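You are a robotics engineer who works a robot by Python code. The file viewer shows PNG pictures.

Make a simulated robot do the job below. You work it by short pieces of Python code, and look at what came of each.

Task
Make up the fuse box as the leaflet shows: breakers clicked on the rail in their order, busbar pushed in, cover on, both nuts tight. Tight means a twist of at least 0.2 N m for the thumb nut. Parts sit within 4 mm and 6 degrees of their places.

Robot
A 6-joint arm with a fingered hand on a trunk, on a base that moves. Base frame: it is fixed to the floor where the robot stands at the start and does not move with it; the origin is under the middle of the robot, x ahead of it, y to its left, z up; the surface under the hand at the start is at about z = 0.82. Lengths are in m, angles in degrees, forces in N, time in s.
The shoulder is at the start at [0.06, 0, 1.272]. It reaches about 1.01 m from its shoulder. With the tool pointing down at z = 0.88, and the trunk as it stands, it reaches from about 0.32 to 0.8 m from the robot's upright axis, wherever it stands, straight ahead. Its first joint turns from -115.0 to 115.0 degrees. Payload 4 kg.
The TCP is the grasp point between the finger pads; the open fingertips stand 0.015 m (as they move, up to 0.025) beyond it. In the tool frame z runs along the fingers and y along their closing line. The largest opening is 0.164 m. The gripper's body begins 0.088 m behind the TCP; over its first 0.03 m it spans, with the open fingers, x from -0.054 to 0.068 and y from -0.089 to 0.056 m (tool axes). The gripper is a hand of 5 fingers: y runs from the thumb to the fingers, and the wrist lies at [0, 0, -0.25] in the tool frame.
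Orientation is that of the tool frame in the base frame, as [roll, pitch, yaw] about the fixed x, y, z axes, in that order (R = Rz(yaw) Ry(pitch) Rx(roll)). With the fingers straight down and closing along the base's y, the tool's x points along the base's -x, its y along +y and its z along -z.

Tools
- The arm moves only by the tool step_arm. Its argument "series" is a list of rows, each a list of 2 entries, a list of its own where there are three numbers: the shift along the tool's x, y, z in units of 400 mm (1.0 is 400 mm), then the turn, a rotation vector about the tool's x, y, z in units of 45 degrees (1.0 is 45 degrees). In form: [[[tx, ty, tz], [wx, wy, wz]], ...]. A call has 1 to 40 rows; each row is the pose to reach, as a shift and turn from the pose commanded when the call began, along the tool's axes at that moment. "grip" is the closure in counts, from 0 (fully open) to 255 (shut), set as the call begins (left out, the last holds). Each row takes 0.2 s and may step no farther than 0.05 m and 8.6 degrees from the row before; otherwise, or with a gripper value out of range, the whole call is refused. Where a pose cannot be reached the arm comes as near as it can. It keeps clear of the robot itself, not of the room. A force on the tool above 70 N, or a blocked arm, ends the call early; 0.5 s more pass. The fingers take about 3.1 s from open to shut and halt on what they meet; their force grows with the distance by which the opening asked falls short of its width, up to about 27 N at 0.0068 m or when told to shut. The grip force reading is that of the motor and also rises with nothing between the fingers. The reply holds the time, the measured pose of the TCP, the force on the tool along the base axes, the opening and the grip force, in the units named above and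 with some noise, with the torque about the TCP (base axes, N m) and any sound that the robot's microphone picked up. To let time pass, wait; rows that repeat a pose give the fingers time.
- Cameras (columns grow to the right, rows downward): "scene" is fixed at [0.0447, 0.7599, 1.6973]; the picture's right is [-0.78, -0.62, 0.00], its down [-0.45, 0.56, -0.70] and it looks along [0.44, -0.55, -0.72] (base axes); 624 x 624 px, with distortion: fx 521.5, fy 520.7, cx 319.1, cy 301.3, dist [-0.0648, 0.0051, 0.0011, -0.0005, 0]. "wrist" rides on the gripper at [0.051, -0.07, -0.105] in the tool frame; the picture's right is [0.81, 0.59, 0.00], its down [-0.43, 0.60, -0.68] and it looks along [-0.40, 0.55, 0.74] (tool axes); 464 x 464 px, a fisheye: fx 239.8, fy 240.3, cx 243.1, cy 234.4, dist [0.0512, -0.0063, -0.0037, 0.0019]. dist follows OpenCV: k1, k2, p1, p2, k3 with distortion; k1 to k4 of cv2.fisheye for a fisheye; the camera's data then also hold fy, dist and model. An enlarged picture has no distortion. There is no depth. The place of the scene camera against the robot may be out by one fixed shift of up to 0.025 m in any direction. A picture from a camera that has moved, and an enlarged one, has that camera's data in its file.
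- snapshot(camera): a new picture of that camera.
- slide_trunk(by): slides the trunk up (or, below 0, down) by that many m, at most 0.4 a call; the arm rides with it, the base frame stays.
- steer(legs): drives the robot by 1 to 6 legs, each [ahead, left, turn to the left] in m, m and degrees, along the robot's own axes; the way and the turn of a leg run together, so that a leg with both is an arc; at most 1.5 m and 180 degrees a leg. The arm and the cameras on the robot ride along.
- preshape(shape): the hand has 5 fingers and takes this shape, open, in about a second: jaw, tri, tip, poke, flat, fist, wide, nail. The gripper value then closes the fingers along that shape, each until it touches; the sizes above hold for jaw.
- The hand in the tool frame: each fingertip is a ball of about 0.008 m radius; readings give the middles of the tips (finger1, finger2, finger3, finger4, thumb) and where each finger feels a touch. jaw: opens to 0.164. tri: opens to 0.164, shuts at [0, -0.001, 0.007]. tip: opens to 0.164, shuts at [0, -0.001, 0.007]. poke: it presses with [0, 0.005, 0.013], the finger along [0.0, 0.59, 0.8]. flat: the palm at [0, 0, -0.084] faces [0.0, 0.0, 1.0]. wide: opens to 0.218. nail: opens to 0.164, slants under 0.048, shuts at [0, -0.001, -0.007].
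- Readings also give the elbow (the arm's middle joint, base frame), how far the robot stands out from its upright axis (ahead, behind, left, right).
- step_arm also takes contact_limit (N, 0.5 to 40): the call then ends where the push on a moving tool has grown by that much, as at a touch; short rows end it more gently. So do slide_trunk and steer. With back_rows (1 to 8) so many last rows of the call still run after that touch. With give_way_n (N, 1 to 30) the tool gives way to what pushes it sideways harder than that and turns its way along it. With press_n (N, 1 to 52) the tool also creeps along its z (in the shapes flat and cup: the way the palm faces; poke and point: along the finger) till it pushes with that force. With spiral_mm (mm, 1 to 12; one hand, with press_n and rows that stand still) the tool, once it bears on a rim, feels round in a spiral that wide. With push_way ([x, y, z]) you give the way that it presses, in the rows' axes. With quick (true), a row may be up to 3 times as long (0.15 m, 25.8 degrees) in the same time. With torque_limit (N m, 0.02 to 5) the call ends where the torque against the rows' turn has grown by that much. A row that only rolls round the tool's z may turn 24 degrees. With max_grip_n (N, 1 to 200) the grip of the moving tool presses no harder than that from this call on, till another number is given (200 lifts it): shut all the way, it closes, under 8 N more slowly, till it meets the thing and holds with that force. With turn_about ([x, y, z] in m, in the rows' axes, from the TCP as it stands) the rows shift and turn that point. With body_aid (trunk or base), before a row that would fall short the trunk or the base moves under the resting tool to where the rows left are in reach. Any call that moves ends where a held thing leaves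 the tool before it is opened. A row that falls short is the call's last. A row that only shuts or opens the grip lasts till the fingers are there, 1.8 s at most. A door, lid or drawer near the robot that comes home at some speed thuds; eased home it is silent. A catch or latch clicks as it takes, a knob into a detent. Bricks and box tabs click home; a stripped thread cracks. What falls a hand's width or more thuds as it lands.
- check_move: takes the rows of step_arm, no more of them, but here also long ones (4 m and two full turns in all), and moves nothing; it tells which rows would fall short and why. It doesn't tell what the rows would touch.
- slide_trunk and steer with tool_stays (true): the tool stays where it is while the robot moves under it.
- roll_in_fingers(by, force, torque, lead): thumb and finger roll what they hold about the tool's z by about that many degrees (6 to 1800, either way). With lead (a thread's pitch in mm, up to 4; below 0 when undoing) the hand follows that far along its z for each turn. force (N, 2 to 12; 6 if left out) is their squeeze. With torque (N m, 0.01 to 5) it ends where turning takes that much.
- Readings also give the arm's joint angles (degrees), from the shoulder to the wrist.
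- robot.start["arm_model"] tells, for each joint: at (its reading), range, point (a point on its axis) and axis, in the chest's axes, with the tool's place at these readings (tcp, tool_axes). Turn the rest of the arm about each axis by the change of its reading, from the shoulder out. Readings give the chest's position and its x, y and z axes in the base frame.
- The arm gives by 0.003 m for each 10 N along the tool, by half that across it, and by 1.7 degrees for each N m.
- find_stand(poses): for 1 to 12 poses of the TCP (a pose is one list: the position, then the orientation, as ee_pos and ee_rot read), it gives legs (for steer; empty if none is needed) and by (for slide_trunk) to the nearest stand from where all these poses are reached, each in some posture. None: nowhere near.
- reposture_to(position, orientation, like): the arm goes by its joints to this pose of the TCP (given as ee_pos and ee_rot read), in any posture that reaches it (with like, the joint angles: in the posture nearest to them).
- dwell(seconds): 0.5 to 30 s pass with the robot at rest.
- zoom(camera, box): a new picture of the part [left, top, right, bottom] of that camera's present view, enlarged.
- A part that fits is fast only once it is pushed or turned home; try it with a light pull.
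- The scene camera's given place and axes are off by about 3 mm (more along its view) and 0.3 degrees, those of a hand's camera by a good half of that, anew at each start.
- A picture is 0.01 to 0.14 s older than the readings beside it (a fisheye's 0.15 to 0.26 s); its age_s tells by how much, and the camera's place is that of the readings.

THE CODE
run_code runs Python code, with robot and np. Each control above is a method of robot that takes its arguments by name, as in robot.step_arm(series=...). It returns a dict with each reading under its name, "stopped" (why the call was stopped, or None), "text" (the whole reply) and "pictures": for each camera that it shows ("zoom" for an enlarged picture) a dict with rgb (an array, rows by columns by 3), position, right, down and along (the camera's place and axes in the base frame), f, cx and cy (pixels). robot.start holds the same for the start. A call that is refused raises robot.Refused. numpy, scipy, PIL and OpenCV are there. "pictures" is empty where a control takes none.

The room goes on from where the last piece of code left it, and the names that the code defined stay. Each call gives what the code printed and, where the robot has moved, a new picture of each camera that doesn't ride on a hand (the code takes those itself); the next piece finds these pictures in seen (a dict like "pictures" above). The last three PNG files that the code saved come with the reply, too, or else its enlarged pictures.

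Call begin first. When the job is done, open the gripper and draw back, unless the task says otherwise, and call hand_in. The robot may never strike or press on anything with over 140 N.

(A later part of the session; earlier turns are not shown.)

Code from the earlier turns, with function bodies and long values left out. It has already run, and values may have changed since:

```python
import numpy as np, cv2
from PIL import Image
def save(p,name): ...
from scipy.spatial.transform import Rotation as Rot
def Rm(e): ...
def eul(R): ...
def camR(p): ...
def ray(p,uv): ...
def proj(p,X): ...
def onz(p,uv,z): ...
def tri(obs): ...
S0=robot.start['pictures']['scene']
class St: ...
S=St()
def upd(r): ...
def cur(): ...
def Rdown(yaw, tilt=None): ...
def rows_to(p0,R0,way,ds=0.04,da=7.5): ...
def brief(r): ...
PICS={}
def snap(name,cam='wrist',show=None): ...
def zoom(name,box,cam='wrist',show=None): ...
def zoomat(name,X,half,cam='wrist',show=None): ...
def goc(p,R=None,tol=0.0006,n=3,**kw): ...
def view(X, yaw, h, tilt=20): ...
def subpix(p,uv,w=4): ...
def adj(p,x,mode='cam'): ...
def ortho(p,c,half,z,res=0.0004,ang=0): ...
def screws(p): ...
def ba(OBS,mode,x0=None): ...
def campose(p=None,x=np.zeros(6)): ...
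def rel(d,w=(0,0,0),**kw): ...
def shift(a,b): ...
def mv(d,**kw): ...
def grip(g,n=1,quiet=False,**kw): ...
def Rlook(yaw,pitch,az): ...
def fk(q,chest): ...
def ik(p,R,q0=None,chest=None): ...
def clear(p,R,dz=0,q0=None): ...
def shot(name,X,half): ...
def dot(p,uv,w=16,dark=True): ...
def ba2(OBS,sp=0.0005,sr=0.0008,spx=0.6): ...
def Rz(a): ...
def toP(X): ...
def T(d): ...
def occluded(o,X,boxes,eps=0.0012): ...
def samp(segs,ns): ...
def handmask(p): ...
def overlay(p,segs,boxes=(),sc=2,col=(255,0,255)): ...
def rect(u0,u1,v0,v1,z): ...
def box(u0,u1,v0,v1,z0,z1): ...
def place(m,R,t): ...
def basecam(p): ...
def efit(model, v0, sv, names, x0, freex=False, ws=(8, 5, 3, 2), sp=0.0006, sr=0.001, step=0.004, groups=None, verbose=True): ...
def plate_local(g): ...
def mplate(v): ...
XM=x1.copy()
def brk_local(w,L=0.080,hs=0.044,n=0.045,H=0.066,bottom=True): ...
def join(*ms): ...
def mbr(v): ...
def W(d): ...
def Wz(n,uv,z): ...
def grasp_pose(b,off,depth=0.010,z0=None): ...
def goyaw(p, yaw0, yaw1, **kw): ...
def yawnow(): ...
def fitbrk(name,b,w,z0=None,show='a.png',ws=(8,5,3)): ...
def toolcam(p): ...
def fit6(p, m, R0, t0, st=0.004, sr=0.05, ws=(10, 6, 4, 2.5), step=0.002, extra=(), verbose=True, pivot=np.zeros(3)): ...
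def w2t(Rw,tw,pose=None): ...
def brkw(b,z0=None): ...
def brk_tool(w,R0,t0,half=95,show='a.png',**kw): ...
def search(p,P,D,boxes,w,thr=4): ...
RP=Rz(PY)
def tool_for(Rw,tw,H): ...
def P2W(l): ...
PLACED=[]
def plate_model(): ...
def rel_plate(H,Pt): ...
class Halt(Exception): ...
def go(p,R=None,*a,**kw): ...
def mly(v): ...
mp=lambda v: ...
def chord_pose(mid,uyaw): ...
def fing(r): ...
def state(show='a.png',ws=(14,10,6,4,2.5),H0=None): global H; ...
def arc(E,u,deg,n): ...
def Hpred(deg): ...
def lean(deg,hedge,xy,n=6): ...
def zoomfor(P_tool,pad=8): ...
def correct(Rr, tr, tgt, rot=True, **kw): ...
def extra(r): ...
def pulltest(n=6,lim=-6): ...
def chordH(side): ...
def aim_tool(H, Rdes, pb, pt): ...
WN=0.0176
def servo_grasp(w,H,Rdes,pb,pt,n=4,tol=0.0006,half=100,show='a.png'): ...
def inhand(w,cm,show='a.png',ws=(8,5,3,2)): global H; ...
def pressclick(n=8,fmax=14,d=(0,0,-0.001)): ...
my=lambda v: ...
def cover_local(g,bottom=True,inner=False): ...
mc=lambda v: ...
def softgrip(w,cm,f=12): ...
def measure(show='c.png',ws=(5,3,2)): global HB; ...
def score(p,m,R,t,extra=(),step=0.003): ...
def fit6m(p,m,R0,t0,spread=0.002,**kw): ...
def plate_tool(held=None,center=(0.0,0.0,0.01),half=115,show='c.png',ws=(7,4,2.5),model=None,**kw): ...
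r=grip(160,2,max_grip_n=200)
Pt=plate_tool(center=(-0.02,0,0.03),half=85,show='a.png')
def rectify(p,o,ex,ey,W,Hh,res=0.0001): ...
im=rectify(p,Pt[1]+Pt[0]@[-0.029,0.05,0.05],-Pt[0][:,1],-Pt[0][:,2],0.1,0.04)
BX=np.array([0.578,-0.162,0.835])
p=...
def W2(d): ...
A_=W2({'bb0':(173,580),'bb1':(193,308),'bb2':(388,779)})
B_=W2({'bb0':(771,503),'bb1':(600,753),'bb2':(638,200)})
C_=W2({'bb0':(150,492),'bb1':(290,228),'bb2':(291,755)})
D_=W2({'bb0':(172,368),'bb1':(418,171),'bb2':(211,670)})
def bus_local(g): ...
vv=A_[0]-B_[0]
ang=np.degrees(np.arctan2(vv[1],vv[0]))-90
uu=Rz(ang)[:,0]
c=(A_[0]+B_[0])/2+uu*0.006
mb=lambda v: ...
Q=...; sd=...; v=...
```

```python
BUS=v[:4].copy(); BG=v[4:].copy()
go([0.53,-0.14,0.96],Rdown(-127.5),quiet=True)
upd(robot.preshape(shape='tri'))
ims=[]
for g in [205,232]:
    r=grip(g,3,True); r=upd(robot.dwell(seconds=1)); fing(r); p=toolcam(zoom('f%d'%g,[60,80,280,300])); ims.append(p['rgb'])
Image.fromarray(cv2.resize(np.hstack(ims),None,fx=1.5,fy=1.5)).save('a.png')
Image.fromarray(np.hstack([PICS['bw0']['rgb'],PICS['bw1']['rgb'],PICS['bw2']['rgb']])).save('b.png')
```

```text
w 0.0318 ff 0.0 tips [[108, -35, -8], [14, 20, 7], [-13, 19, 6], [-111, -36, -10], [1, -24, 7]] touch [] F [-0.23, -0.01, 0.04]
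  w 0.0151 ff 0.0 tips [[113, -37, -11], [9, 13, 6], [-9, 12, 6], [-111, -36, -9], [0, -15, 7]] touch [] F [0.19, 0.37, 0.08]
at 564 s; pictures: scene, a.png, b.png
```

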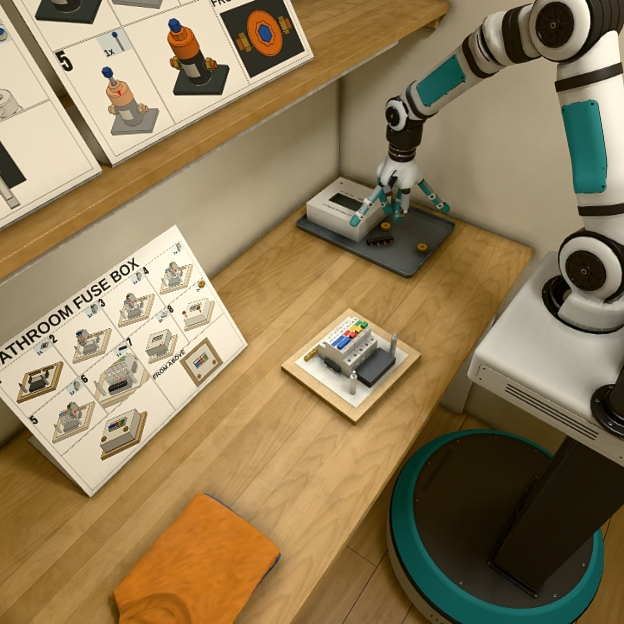

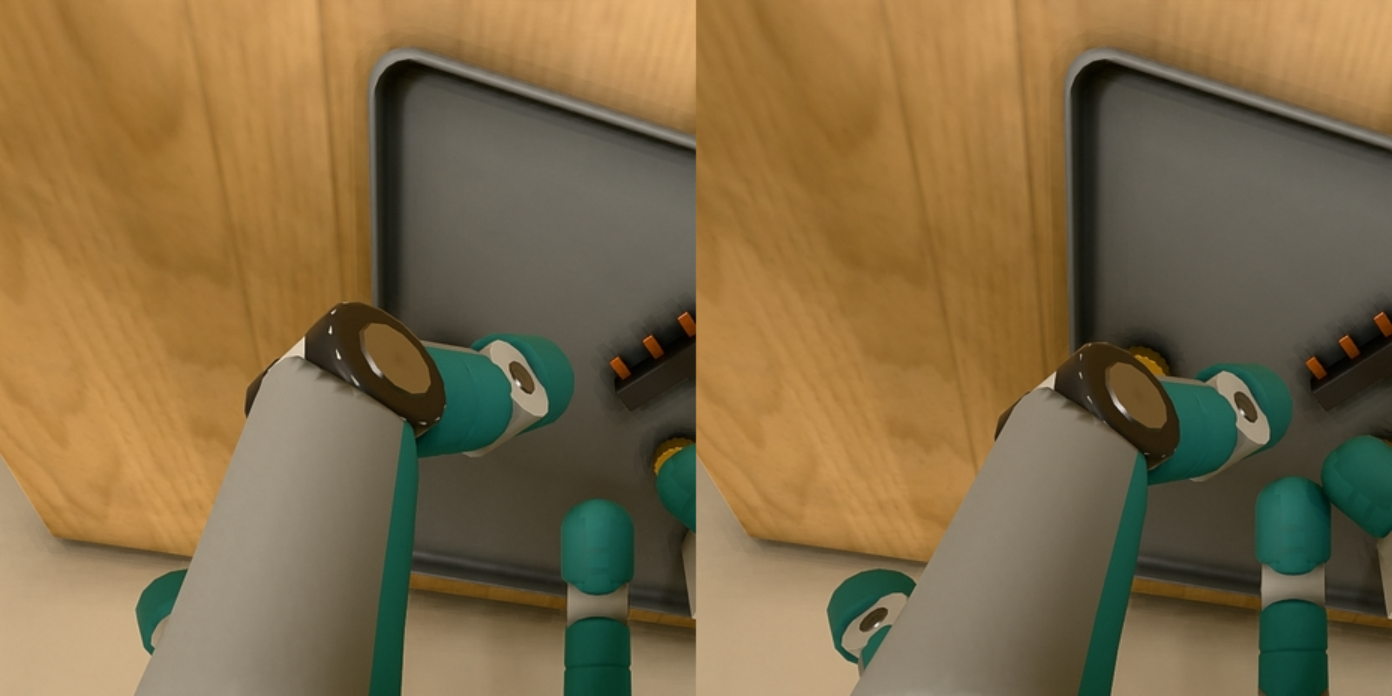

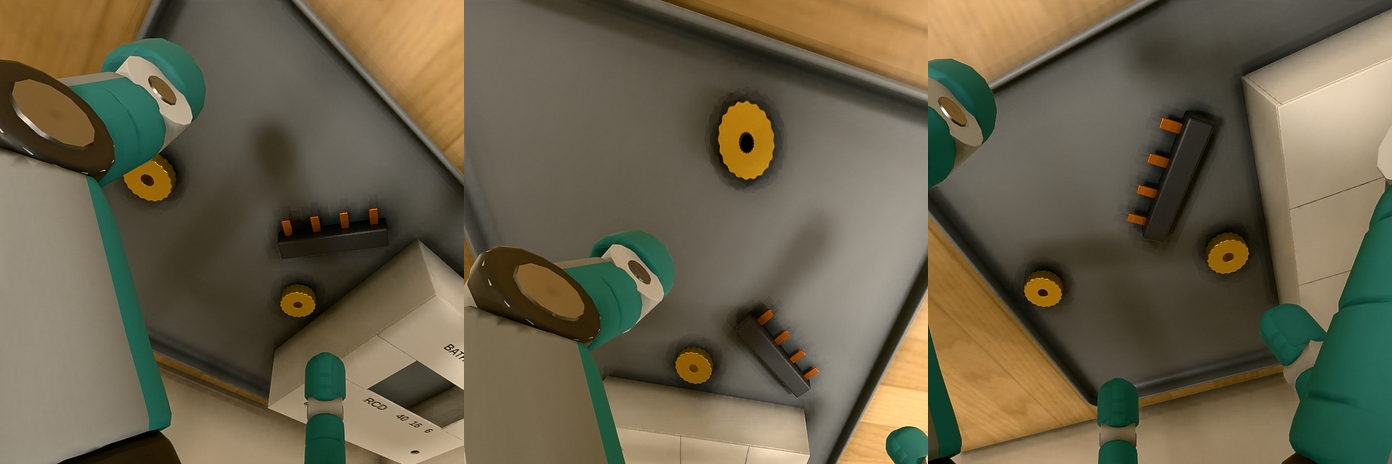

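```python
def onx(p,uv,x):
    o,d=ray(p,uv); return o+d*(x-o[0])/d[0]
for g,a,b in [(205,(394/1.5,355/1.5),(521/1.5,377/1.5)),(232,((1134-696)/1.5,393/1.5),((1245-696)/1.5,407/1.5))]:
    p=toolcam(PICS['f%d'%g]); print(g,onx(p,a,0.0105)*1000,onx(p,b,0.009)*1000)
N1=W({'bw0':(148,180),'bw1':(282,143),'bw2':(114,290),'t0':(247,107)}); N2=W({'bw0':(298,305),'bw1':(229,368),'bw2':(299,257),'t0':(283,317)}); print(N1,N2)
print([np.linalg.norm(Wz('bb0',np.array(uv)/2,0.8363)-Wz('bb0',(131,419),0.8363)) for uv in [(163,835),(361,843),(262,906),(258,767)]])
print('rim',[Wz('bw0',uv,z) for uv in [(305,3),(460,183)] for z in (0.834,)],[Wz('bw2',uv,0.834) for uv in [(215,3),(70,85)]],[Wz('bw1',uv,0.834) for uv in [(460,265),(355,460)]])
```

```text
205 [ 10.5    -57.3268 -42.6751] [  9.     -36.3382 -16.258 ]
232 [ 10.5    -50.2964 -42.059 ] [  9.     -28.4472 -16.1093]
(array([ 0.4746, -0.2029,  0.8365]), [1.39, 0.23, 1.68, 0.43]) (array([ 0.5986, -0.2194,  0.8382]), [0.76, 0.3, 0.84, 0.18])
[np.float64(0.013072302960021242), np.float64(0.013129472606056939), np.float64(0.013161206258001084), np.float64(0.012857267470823252)]
rim [array([ 0.4864, -0.0859,  0.834 ]), array([ 0.6039, -0.0853,  0.834 ])] [array([ 0.5879, -0.0824,  0.834 ]), array([ 0.5148, -0.0859,  0.834 ])] [array([ 0.5003, -0.092 ,  0.834 ]), array([ 0.6749, -0.0945,  0.834 ])]
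at 564 s; pictures: none, as the robot has not moved
```

```python
def bus_tool(R0,t0,half=70,show='a.png',multi=True,**kw):
    c=proj(toolcam(PICS['w1']),t0+R0@np.array([0.004,0,0.007]))[0]; c=np.clip(c,half,464-half)
    p=toolcam(zoom('g',[c[0]-half,c[1]-half,c[0]+half,c[1]+half])); m=bus_local(BG)
    kw.setdefault('ws',(12,7,4,2.5)); kw.setdefault('sr',0.01)
    R,t=(fit6m if multi else fit6)(p,m,R0,t0,step=0.0015,**kw)
    if show: Image.fromarray(overlay(p,*place(m,R,t))).save(show)
    print('bus in tool',t*1000,'world',S.cp+S.cR@t,eul(S.cR@R)); return R,t
Bw=(Rz(np.degrees(BUS[2])),np.array([BUS[0],BUS[1],BUS[3]]))
grip(252,3,True,max_grip_n=3)
go([0.56,-0.162,0.93],Rdown(-90),quiet=True); go([0.577,-0.1625,0.885],Rdown(-90),contact_limit=3); r=upd(robot.dwell(seconds=1)); fing(r)
H=bus_tool(*w2t(*Bw),show='a.png')
```

```text
t 570.0 pos [0.5735, -0.1622, 0.8869] rot [-179.9, 0.0, 89.6] F [0.6, -0.7, 0.3] T [0.0, 0.03, -0.01] w 0.0002 ff 3.2 stop None
  w 0.0002 ff 3.6 tips [[106, -35, -5], [6, 6, 11], [-8, 6, 9], [-107, -35, -6], [0, -5, 7]] touch [] F [-0.31, 0.06, -0.1]
inliers 81
bus in tool [-1.7293  2.9936 59.9031] world [ 0.5789 -0.1641  0.8257] [  0.1018   0.5536 142.3093]
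at 572 s; pictures: scene, a.png
```

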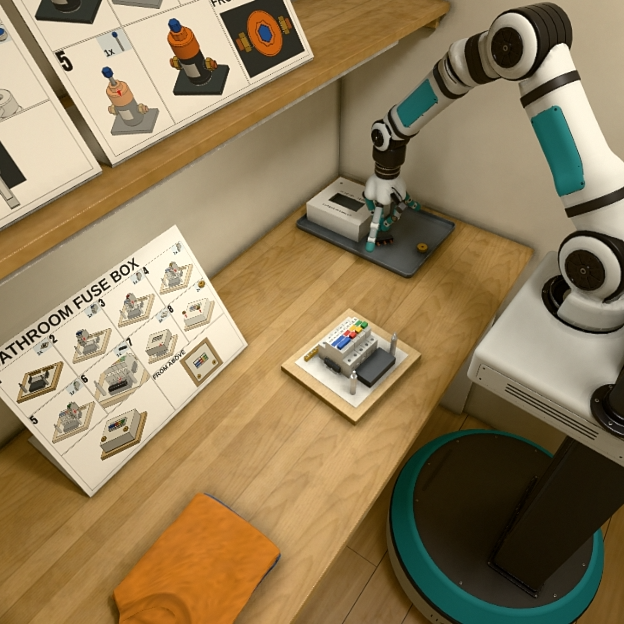

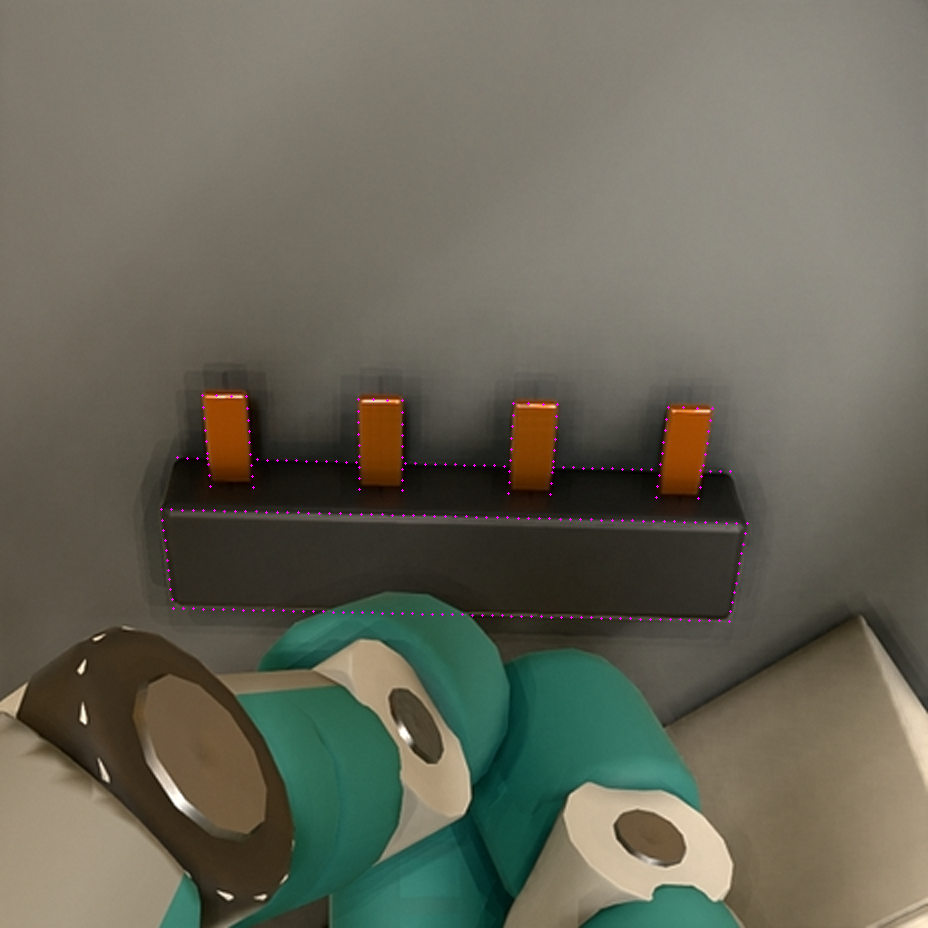

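```python
r=mv([0,0,-0.024],contact_limit=2)
for i in range(8):
    r=mv([0,0,-0.0008],hold=2,quiet=True); print(r['ee_pos'],r['mean force'],r.get('touch'))
    if r['mean force'][2]>1.5: break
r=mv([-0.02,0,0],ds=0.002,hold=2); fing(r)
H=bus_tool(H[0],np.array([H[1][0],H[1][1],0.031]),show='a.png')
```

```text
t 575.5 pos [0.576, -0.1629, 0.8625] rot [-179.7, -0.1, 90.2] F [-0.2, 0.2, -0.1] T [-0.03, -0.02, -0.02] w 0.0002 ff 3.0 stop None
[0.5759, -0.1621, 0.8619] [-0.46, 0.19, 0.08] None
[0.5777, -0.1629, 0.8609] [0.06, 0.09, -0.14] None
[0.5775, -0.1632, 0.858] [0.03, 0.06, -0.21] None
[0.5772, -0.1629, 0.8575] [0.42, -0.24, 0.43] None
[0.5763, -0.1626, 0.8584] [0.16, 0.48, 2.54] None
t 584.0 pos [0.557, -0.1628, 0.8587] rot [-179.8, -0.1, 90.2] F [0.4, -0.1, -0.6] T [-0.03, 0.01, -0.01] w 0.0002 ff 3.0 stop None
  w 0.0002 ff 3.0 tips [[107, -35, -5], [6, 5, 11], [-8, 6, 9], [-107, -35, -6], [0, -5, 7]] touch [] F [-0.31, -0.3, -0.06]
inliers 9
bus in tool [-0.8856  3.6992 29.7709] world [ 0.5596 -0.1633  0.8278] [  0.8016   0.9656 143.4653]
at 585 s; pictures: scene, a.png
```

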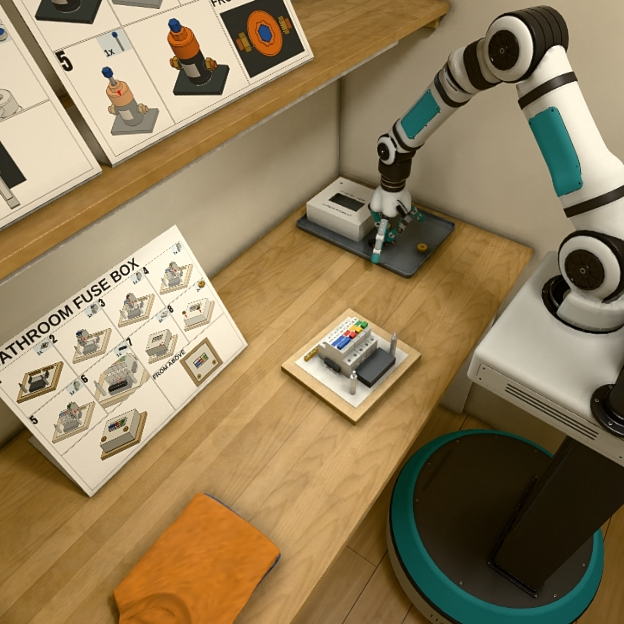

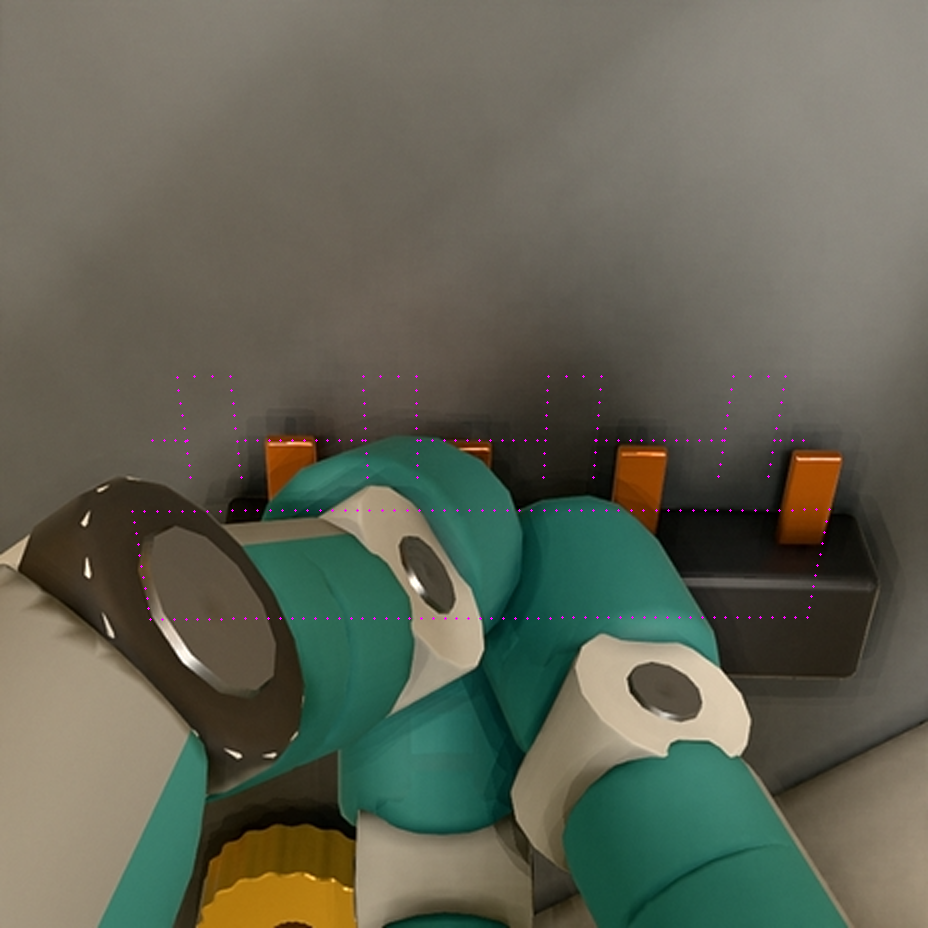

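```python
mv([0,0,0.03]); upd(robot.dwell(seconds=0.5))
p=shot('g2',[0.575,-0.163,0.835],70); save(p,'b.png')
def findbus(name,guess,z=0.8267):
    # orange pins -> pose on plane
    p=adj(basecam(PICS[name]),XM); im=np.asarray(p['rgb']).astype(float)
    m=((im[...,0]>90)&(im[...,1]<0.58*im[...,0])&(im[...,2]<0.25*im[...,0])).astype(np.uint8)
    n,l,st,c=cv2.connectedComponentsWithStats(m); idx=[i for i in range(1,n) if st[i,4]>150]
    return [onz(p,c[i],z+0.0073) for i in idx],[st[i,4] for i in idx]
print(findbus('g2',None)); print([Bw[1]+Bw[0]@[0.0123,c,0.0073] for c in (0.027,0.009,-0.009,-0.027)])
```

```text
t 587.5 pos [0.5557, -0.1623, 0.8897] rot [-179.8, -0.1, 90.2] F [0.2, 0.3, 0.0] T [0.0, 0.04, 0.02] w 0.0002 ff 2.6 stop None
([array([ 0.5459, -0.1761,  0.834 ]), array([ 0.5566, -0.1616,  0.834 ]), array([ 0.568 , -0.1475,  0.834 ]), array([ 0.5792, -0.1334,  0.834 ]), array([ 0.6016, -0.223 ,  0.834 ])], [np.int32(708), np.int32(653), np.int32(692), np.int32(748), np.int32(199)])
[array([ 0.5527, -0.1762,  0.834 ]), array([ 0.5636, -0.162 ,  0.834 ]), array([ 0.5746, -0.1477,  0.834 ]), array([ 0.5855, -0.1334,  0.834 ])]
at 590 s; pictures: scene, b.png
```

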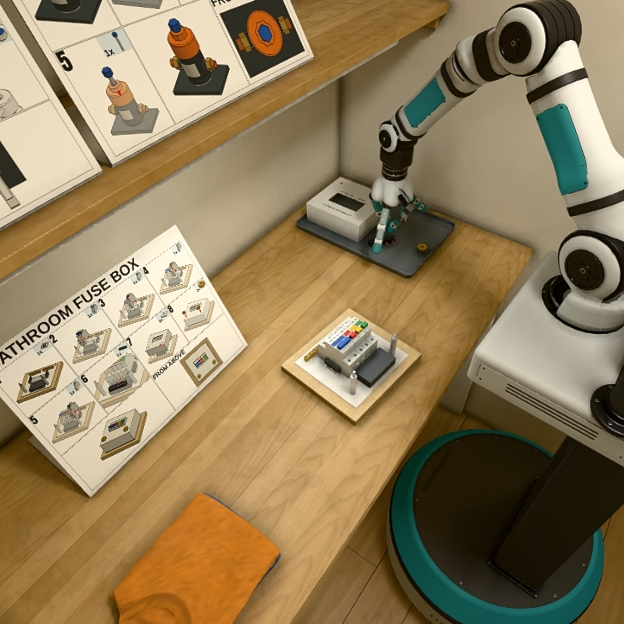

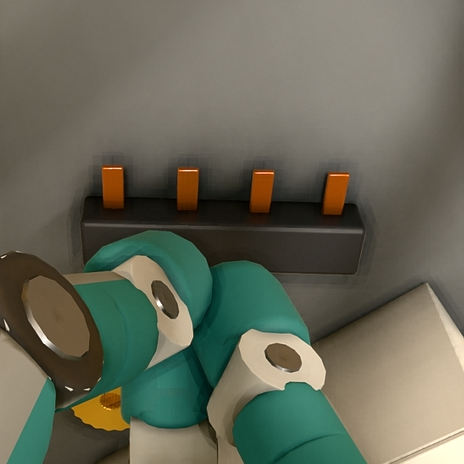

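```python
def buspose(name):
    P,_=findbus(name,None); P=np.array([x for x,a in zip(P,_) if a>0.5*max(_)]); assert len(P)==4,(P,_)
    c=P.mean(0); d=np.linalg.svd(P-c)[2][0]; ang=np.degrees(np.arctan2(d[1],d[0]))+90
    while ang<60: ang+=180
    while ang>240: ang-=180
    R=Rz(ang); return R,np.r_[(c-R@[0.0123,0,0])[:2],0.8267]
Bw=buspose('g2'); print(Bw[1],eul(Bw[0]))
go([Bw[1][0]-0.004,Bw[1][1]-0.002,0.875]); r=go([Bw[1][0]-0.004,Bw[1][1]-0.002,0.8605],contact_limit=2)
r=go(S.cp,hold=4,press_n=3); fing(r)
r=mv([-0.037,0,0],ds=0.002,press_n=3); fing(r)
mv([0,0,0.04]); mv([0.02,0,0]); upd(robot.dwell(seconds=0.5))
p=shot('g2',[0.54,-0.163,0.835],70); save(p,'b.png'); Bw=buspose('g2'); print(Bw[1],eul(Bw[0]))
```

```text
[ 0.5721 -0.1622  0.8267] [  0.       0.     141.8955]
t 592.2 pos [0.5684, -0.1641, 0.8751] rot [-179.7, -0.1, 90.2] F [0.1, 0.8, -0.7] T [0.01, -0.03, 0.01] w 0.0002 ff 3.3 stop None
t 593.5 pos [0.5696, -0.1665, 0.8587] rot [-179.7, -0.1, 90.2] F [0.2, -0.7, -0.2] T [-0.03, 0.05, -0.04] w 0.0002 ff 3.0 stop None
t 595.0 pos [0.5698, -0.1665, 0.8581] rot [-179.9, -0.1, 90.2] F [0.1, -0.6, 2.6] T [0.02, -0.05, 0.0] w 0.0002 ff 2.9 stop None
  w 0.0002 ff 2.9 tips [[107, -35, -5], [6, 5, 11], [-8, 6, 9], [-107, -35, -6], [0, -5, 7]] touch [] F [-0.15, -0.06, 1.45]
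t 599.7 pos [0.5312, -0.1661, 0.8573] rot [-179.8, -0.1, 90.2] F [0.6, 0.2, 2.8] T [0.01, -0.02, -0.02] w 0.0002 ff 3.4 stop None
  w 0.0002 ff 3.4 tips [[107, -35, -5], [6, 5, 11], [-8, 6, 9], [-107, -35, -6], [0, -5, 7]] touch [] F [0.6, 0.2, 2.8]
t 600.8 pos [0.5314, -0.1651, 0.8972] rot [-179.8, -0.1, 90.2] F [0.3, -0.5, -0.4] T [-0.01, -0.03, 0.03] w 0.0002 ff 2.7 stop None
t 601.7 pos [0.551, -0.1645, 0.8979] rot [-179.7, -0.1, 90.2] F [0.0, 0.0, 0.6] T [0.0, -0.01, 0.02] w 0.0002 ff 2.4 stop None
[ 0.5514 -0.163   0.8267] [  0.       0.     141.5288]
at 604 s; pictures: scene, b.png
```

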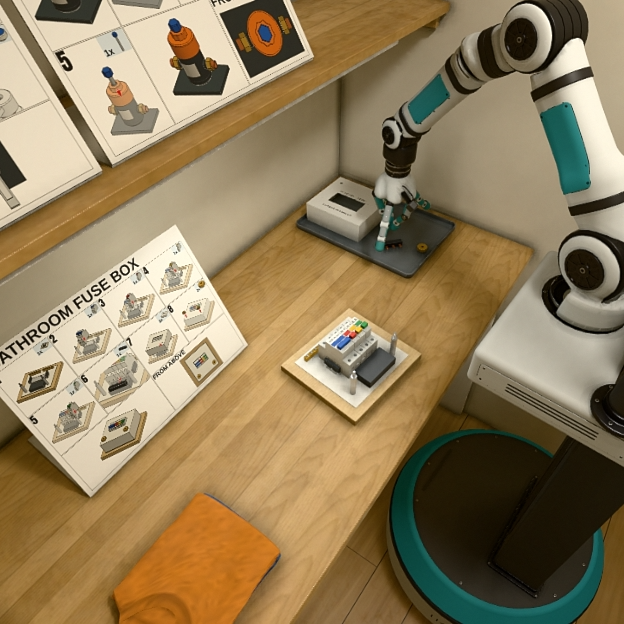

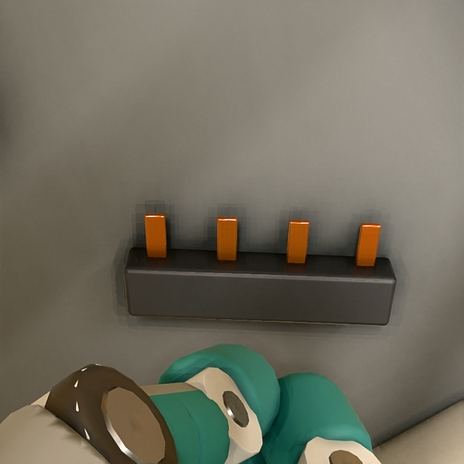

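```python
go([Bw[1][0]-0.001,Bw[1][1]-0.002,0.875]); r=go([Bw[1][0]-0.001,Bw[1][1]-0.002,0.8605],contact_limit=2)
r=go(S.cp,hold=4,press_n=3,quiet=True)
r=mv([-0.022,0,0],ds=0.002,press_n=3); fing(r)
mv([0,0,0.04]); grip(210,2,True,max_grip_n=200); go([0.55,-0.17,0.90],Rdown(-128)); upd(robot.dwell(seconds=0.5))
p=shot('g2',[0.535,-0.163,0.835],70); save(p,'b.png'); Bw=buspose('g2'); print(Bw[1],eul(Bw[0]))
s=robot.snapshot(camera='scene')['pictures']['scene']; print(shift(S0['rgb'][225:285,385:460].copy(),s['rgb'][225:285,385:460].copy()))
zoom('sc',[290,160,460,290],'scene','c.png')
```

```text
t 606.4 pos [0.5513, -0.1661, 0.8766] rot [-179.7, -0.1, 90.2] F [-0.5, 0.6, 0.5] T [0.01, -0.03, -0.02] w 0.0002 ff 3.5 stop None
t 607.7 pos [0.5514, -0.1642, 0.8606] rot [-179.7, -0.1, 90.2] F [0.6, -0.4, -0.6] T [0.02, -0.03, 0.03] w 0.0002 ff 3.1 stop None
t 612.5 pos [0.528, -0.1637, 0.8567] rot [-179.8, -0.1, 90.2] F [-0.7, 1.6, 2.8] T [0.01, -0.04, -0.03] w 0.0002 ff 3.0 stop None
  w 0.0002 ff 3.0 tips [[107, -35, -5], [6, 5, 11], [-8, 6, 9], [-107, -35, -6], [0, -5, 7]] touch [] F [-0.7, 1.6, 2.8]
t 613.6 pos [0.5258, -0.1645, 0.8968] rot [-179.8, 0.0, 90.2] F [-0.8, 1.1, -1.0] T [-0.01, -0.07, 0.01] w 0.0002 ff 2.9 stop None
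t 616.7 pos [0.5496, -0.1715, 0.9009] rot [179.9, -0.1, 52.1] F [-1.2, 0.5, -0.5] T [-0.01, -0.01, -0.02] w 0.0283 ff 0.1 stop None
[ 0.5412 -0.162   0.8267] [  0.       0.     140.5089]
[ 0.1623 -0.5714]
at 617 s; pictures: scene, b.png, c.png
```

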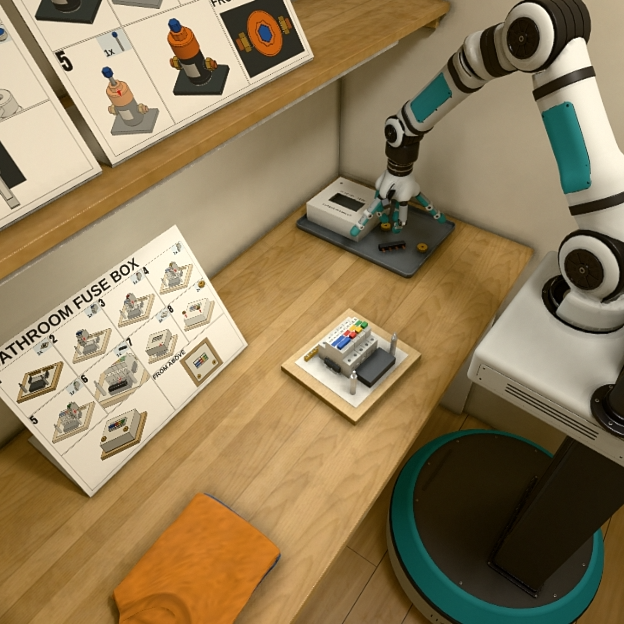

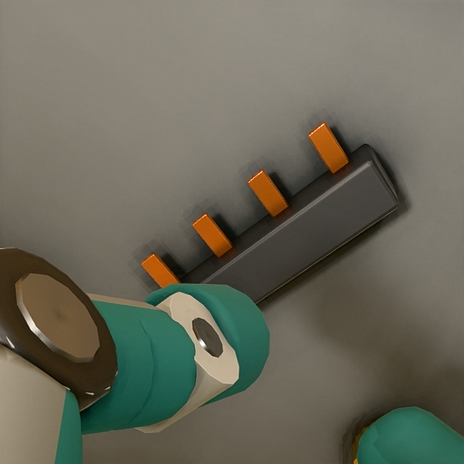

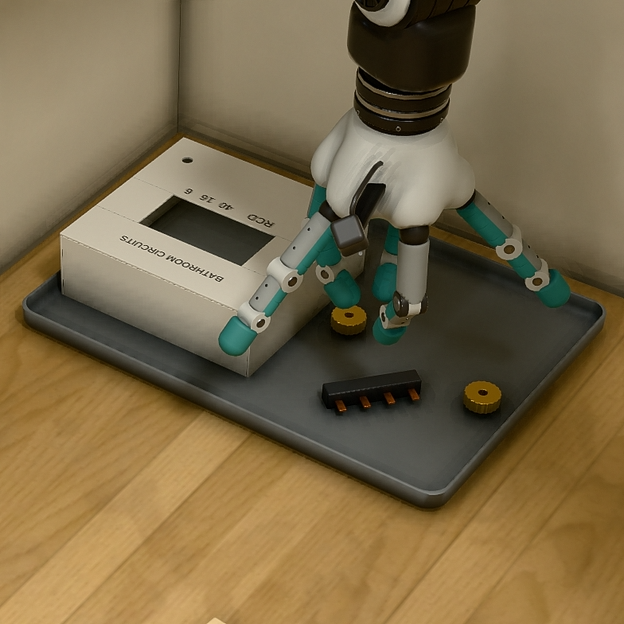

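```python
ang=eul(Bw[0])[2]; vb=Bw[0][:,1]
Rg=Rot.from_rotvec(-vb*np.radians(6)).as_matrix()@Rdown(ang+90-360); print('tool z in bus frame',Bw[0].T@Rg[:,2])
GB=np.array([0,-0.0015,0.0065]); PBB=np.array([0,0,0.0106]); Rdes=Rg.T@Bw[0]
pg=Bw[1]+PBB-Rg@GB
go(pg+[0,0,0.025],Rg,grip=214,ds=0.02); r=upd(robot.dwell(seconds=1)); fing(r)
H=bus_tool(*w2t(*Bw),show=None,sr=0.004)
def servo_bus(H,Rdes,pb,pt,n=6,tol=0.0006):
    for i in range(n):
        pn,Rn=aim_tool(H,Rdes,pb,pt); e=pn-S.cp; print('err mm',e*1000)
        if np.linalg.norm(e[:2])<tol and abs(e[2])<0.0007: break
        Hw=(S.cR@H[0],S.cp+S.cR@H[1])
        r=go(pn if np.linalg.norm(e)>0.004 else S.cp+e*0.7,Rn,gain=0,contact_limit=2.5,quiet=True)
        if r['stopped']: brief(r); raise Halt(r['stopped'])
        r=upd(robot.dwell(seconds=0.5)); print(r['mean force'])
        H=bus_tool(*w2t(*Hw),sr=0.004,spread=0.001)
    return H
H=servo_bus(H,Rdes,PBB+[0,0,0.007],GB,n=3)
```

```text
tool z in bus frame [ 0.1045  0.     -0.9945]
t 618.0 pos [0.5446, -0.1632, 0.8664] rot [-174.1, 0.2, 50.2] F [0.2, 1.1, 0.1] T [-0.01, -0.01, 0.01] w 0.0262 ff 0.0 stop None
  w 0.0262 ff 0.1 tips [[114, -36, -11], [13, 17, 7], [-13, 18, 7], [-112, -37, -11], [0, -21, 7]] touch [] F [-0.16, 0.0, 0.23]
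inliers 49
bus in tool [-1.993   1.473  40.4163] world [ 0.54   -0.1632  0.8276] [  0.1706  -0.0317 141.3494]
err mm [ -1.67    -1.1375 -16.4396]
[-0.1, 0.14, 0.15]
inliers 56
bus in tool [-0.1193  2.329  24.9491] world [ 0.5414 -0.1644  0.8264] [  0.1679  -0.0564 141.5422]
err mm [ 1.4389 -1.2532 -1.1472]
[-0.21, 0.07, -0.21]
inliers 55
bus in tool [ 0.6206  0.6564 23.8264] world [ 0.5417 -0.1638  0.8269] [  0.1625  -0.084  141.729 ]
err mm [0.6984 0.2873 0.1426]
[-0.18, -0.26, -0.41]
inliers 59
bus in tool [ 0.0674  0.7605 24.0937] world [ 0.5419 -0.164   0.8268] [  0.1578  -0.0438 141.6776]
at 623 s; pictures: scene, a.png
```

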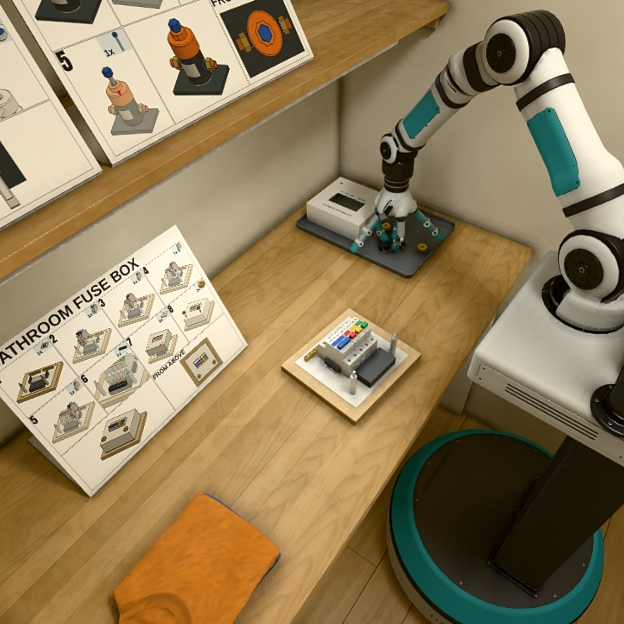

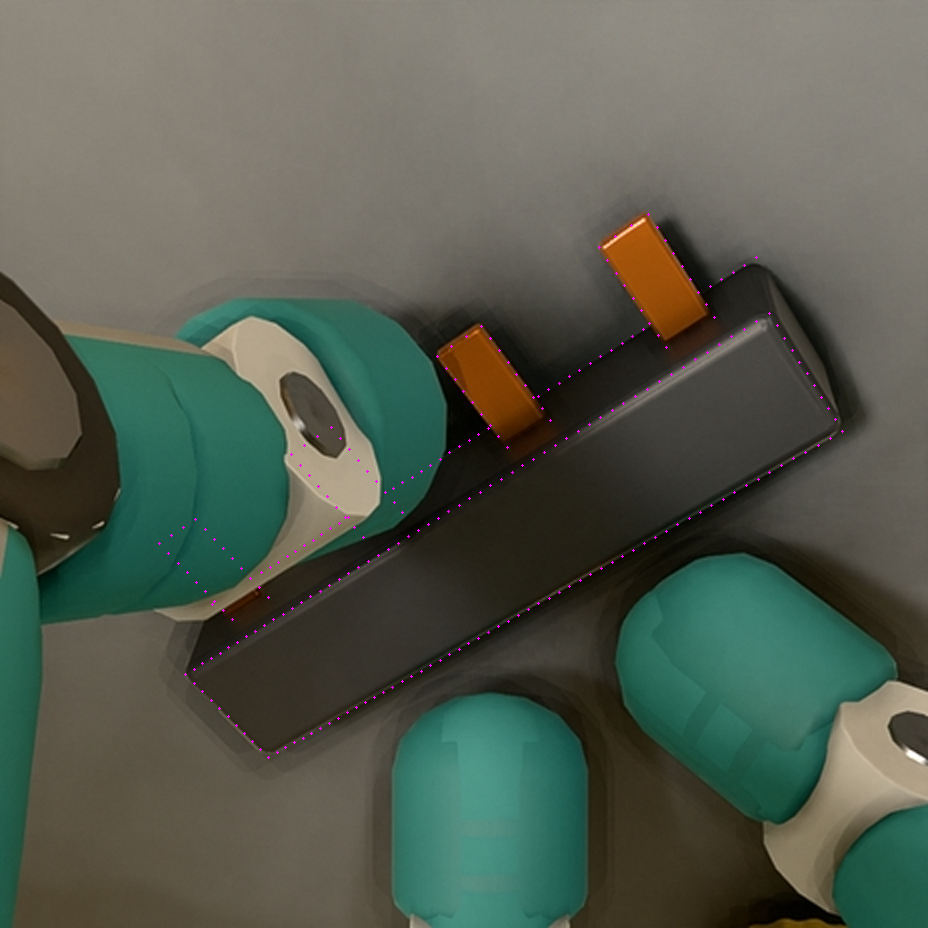

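```python
mv([0,0,-0.004],quiet=True)
for i in range(6):
    r=mv([0,0,-0.001],hold=2,quiet=True); H=bus_tool(H[0],H[1]-[0,0,0.005 if i==0 else 0.001],sr=0.004,spread=0.001)
    th=H[0].T@(np.array(r['fingertips'][4])-H[1]); f2=H[0].T@(np.array(r['fingertips'][1])-H[1]); g=H[0].T@(GB-H[1])
    print(r['mean force'],'thumb',th*1000,'f2',f2*1000,'mid',g*1000,r.get('touch'))
    if g[2]<0.0109 or r['mean force'][2]>1: break
```

```text
inliers 59
bus in tool [-1.1362 -0.4101 18.8581] world [ 0.5406 -0.1646  0.8271] [  0.2055  -0.1061 141.6464]
[0.08, 0.03, -0.39] thumb [19.4813 -0.9731 13.8231] f2 [-18.4691 -14.2384   9.6555] mid [-0.1767 -1.105  12.4076] None
inliers 60
bus in tool [-1.2285 -0.4787 18.9665] world [ 0.5405 -0.1646  0.826 ] [  0.2254  -0.1354 141.5966]
[-0.05, 0.17, 0.38] thumb [19.4102 -1.0436 13.9145] f2 [-18.5309 -14.3432   9.7711] mid [-0.2485 -1.193  12.5092] None
inliers 58
bus in tool [-0.8632 -0.9445 18.2393] world [ 0.5404 -0.1641  0.8258] [  0.2815  -0.0872 141.6046]
[-0.09, -0.14, -0.23] thumb [19.0088 -0.6711 13.1594] f2 [-18.9306 -13.9697   8.9971] mid [-0.6487 -0.8193 11.7377] None
inliers 54
bus in tool [-0.3947 -1.3524 16.8066] world [ 0.5405 -0.1636  0.8262] [  0.287   -0.1628 141.5708]
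[-0.15, -0.08, -0.05] thumb [18.7644 -0.1968 11.6659] f2 [-19.1727 -13.5179   7.5549] mid [-0.8949 -0.3566 10.2702] None
at 626 s; pictures: scene, a.png
```

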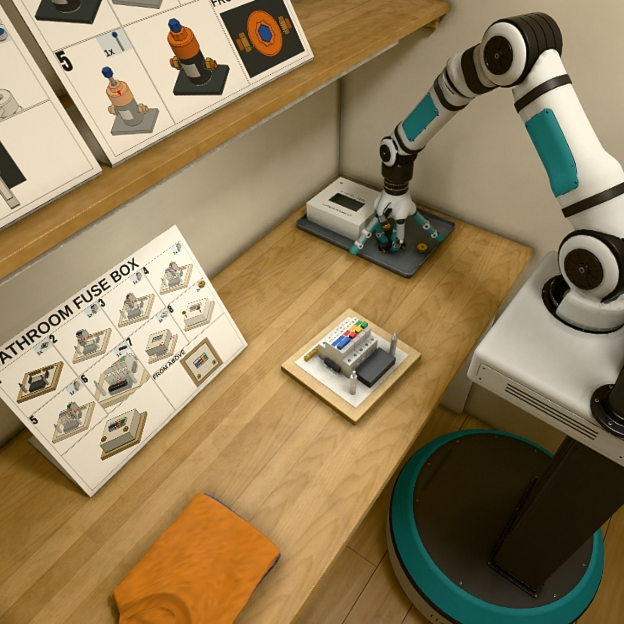

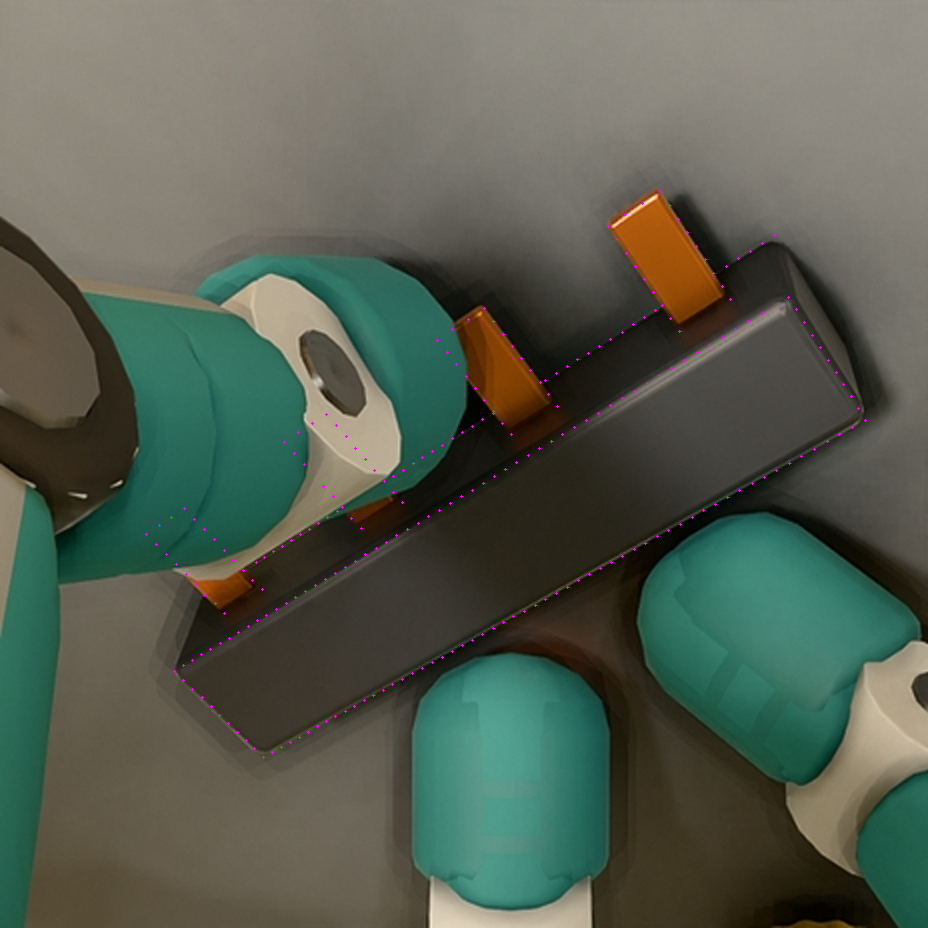

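```python
for i in range(4):
    r=mv([0,0,-0.0006],hold=3,quiet=True); print(r['mean force'],r.get('touch'))
    if r['mean force'][2]>0.6: break
H=bus_tool(H[0],H[1]-[0,0,0.001],sr=0.004,spread=0.001,show=None); print('mid',H[0].T@(GB-H[1])*1000)
r=grip(255,4,True,max_grip_n=6); r=upd(robot.dwell(seconds=2)); fing(r)
H=bus_tool(*H,sr=0.03,spread=0.001,show=None); print('mid',H[0].T@(GB-H[1])*1000)
r=mv([0,0,0.008],ds=0.002); r=upd(robot.dwell(seconds=3)); fing(r)
H=bus_tool(*H,sr=0.05,spread=0.001); print('mid',H[0].T@(GB-H[1])*1000)
```

```text
[0.23, -0.35, 0.0] None
[-0.1, 0.33, 0.16] None
[-0.45, -0.62, 1.47] [None, [0.0084, 0.0197, 0.0158], [-0.0068, 0.0187, 0.017], None, None]
inliers 57
bus in tool [-0.6742 -0.9872 15.5889] world [ 0.5407 -0.1641  0.8256] [  0.3072  -0.2265 141.5846]
mid [-0.3977 -0.6361  9.0974]
  w 0.0131 ff 5.7 tips [[92, -30, 4], [8, 12, 6], [-10, 12, 6], [-96, -31, 3], [0, -14, 7]] touch [None, [8, 6, 7], [-7, 6, 7], None, [0, -10, 7]] F [0.07, -0.15, 0.03]
inliers 32
bus in tool [-0.2982 -0.5331 14.9653] world [ 0.5414 -0.1641  0.8262] [  0.3199   0.1617 140.7856]
mid [ 0.0622 -0.2582  8.5214]
t 633.9 pos [0.5436, -0.1652, 0.8485] rot [-174.1, 0.0, 51.8] F [-0.1, 1.0, -0.9] T [-0.04, 0.01, 0.0] w 0.0132 ff 6.1 stop None
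  w 0.0131 ff 6.5 tips [[89, -28, 5], [10, 12, 5], [-9, 12, 6], [-96, -31, 3], [0, -14, 7]] touch [None, [8, 6, 7], [-9, 6, 7], None, [0, -9, 7]] F [-0.04, 0.09, -0.25]
inliers 31
bus in tool [-0.154  -0.7431 14.9303] world [ 0.5413 -0.1639  0.8342] [  0.2088  -0.2427 141.3544]
mid [-0.0871 -0.1328  8.4642]
at 637 s; pictures: scene, a.png
```

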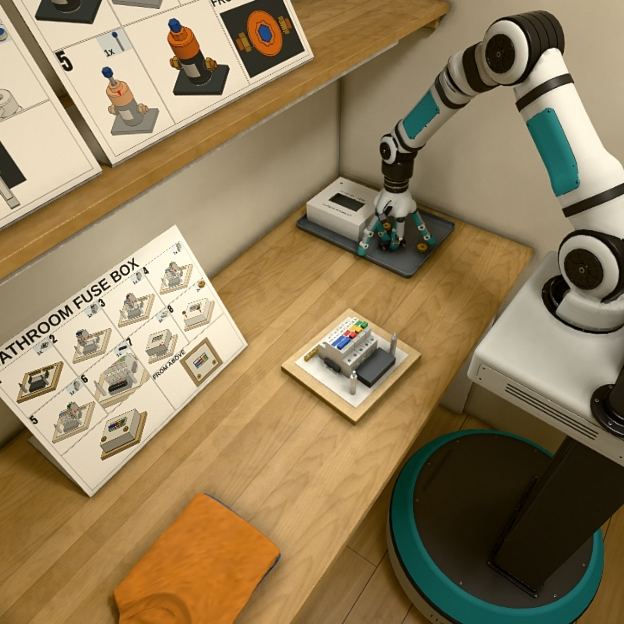

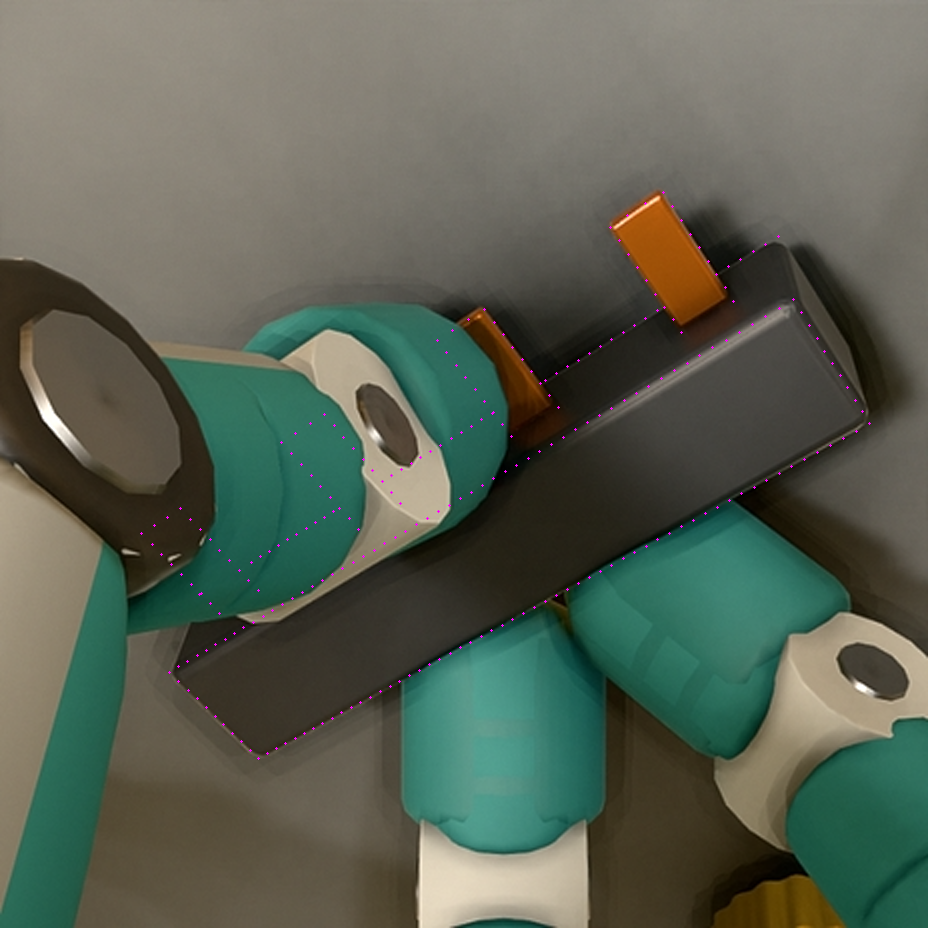

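```python
HB=H
r=mv([0,0,0.045],ds=0.008); y0=yawnow(); print(y0)
r=go([0.42,-0.02,0.90],ds=0.015); fing(r)
pt,Rt=tool_for(RP,P2W([-0.066,-0.009,0.0193+0.004]),HB); print(pt,eul(Rt),clear(pt,Rt,q0=[-30,15,0,135,0,25,-140]))
r=go([0.40,0.03,0.97],ds=0.015)
R0=S.cR.copy()
for a in (70,140): r=go(S.cp,Rz(a)@R0,da=6,quiet=True)
r=go([pt[0],pt[1],0.97],Rt,ds=0.015,da=6); print(r['joint angles']); fing(r)
r=grip(255,3,True,max_grip_n=3.5); r=upd(robot.dwell(seconds=2)); fing(r)
r=go(pt+[0,0,0.045],Rt,contact_limit=2.5)
upd(robot.dwell(seconds=0.5)); HB=bus_tool(*HB,sr=0.02,spread=0.001)
Pt=plate_tool(place(bus_local(BG),*HB),center=(-0.04,-0.009,0.02),half=100); Rr,tr=rel_plate(HB,Pt)
```

```text
t 638.6 pos [0.5422, -0.1663, 0.8936] rot [-174.2, -0.1, 51.8] F [0.0, -0.3, 0.3] T [-0.04, 0.05, -0.01] w 0.0131 ff 5.8 stop None
-128.2772274797547
t 641.6 pos [0.4188, -0.0226, 0.8997] rot [-174.4, 0.0, 51.7] F [-0.6, 0.2, -0.4] T [0.0, -0.03, 0.0] w 0.0137 ff 6.3 stop None
  w 0.0137 ff 6.3 tips [[89, -28, 5], [9, 12, 7], [-9, 12, 6], [-96, -31, 3], [0, -14, 6]] touch [None, [9, 6, 6], [-9, 6, 7], None, [0, -9, 6]] F [-0.6, 0.2, -0.4]
[0.3311 0.2007 0.88  ] [-174.274    -0.1472  -93.4348] {'q': array([ -40.,   16.,    0.,  142.,  -13.,   18., -125.]), 'err': np.float64(0.0), 'shelf': 0.278, 'elbow': array([0.164, 0.086, 1.491])}
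t 643.4 pos [0.3985, 0.0303, 0.9694] rot [-174.2, -0.2, 51.8] F [-0.5, 0.1, 0.3] T [-0.02, -0.01, 0.02] w 0.0134 ff 6.2 stop None
t 652.8 pos [0.3321, 0.2011, 0.9704] rot [-174.4, -0.3, -93.2] F [-0.3, -0.4, -1.0] T [0.02, -0.01, 0.0] w 0.0132 ff 5.8 stop None
[-39.4, 0.4, 0.0, 142.0, -7.2, 33.7, -131.6]
  w 0.0132 ff 5.8 tips [[89, -28, 5], [8, 10, 6], [-9, 11, 6], [-96, -31, 3], [0, -14, 6]] touch [None, [8, 5, 7], [-9, 6, 7], None, [-1, -9, 5]] F [-0.3, -0.4, -1.0]
  w 0.0125 ff 3.5 tips [[99, -32, 0], [9, 12, 6], [-9, 12, 7], [-100, -34, -1], [0, -15, 7]] touch [None, [9, 6, 7], [-9, 5, 7], None, [-1, -8, 7]] F [-0.15, -0.02, -0.09]
t 658.1 pos [0.3302, 0.2009, 0.9267] rot [-174.1, 0.1, -93.4] F [0.6, -0.7, -0.1] T [0.0, -0.01, 0.01] w 0.0125 ff 2.8 stop None
inliers 37
bus in tool [-0.4215 -0.9665 15.6897] world [0.3334 0.201  0.91  ] [ 0.9106 -1.5355 -3.8264]
inliers 261
in plate frame: pos mm [-64.7666  -8.5291  69.4698] rotvec [ 0.7557 -1.4228 -0.0394]
at 659 s; pictures: scene, a.png, c.png
```

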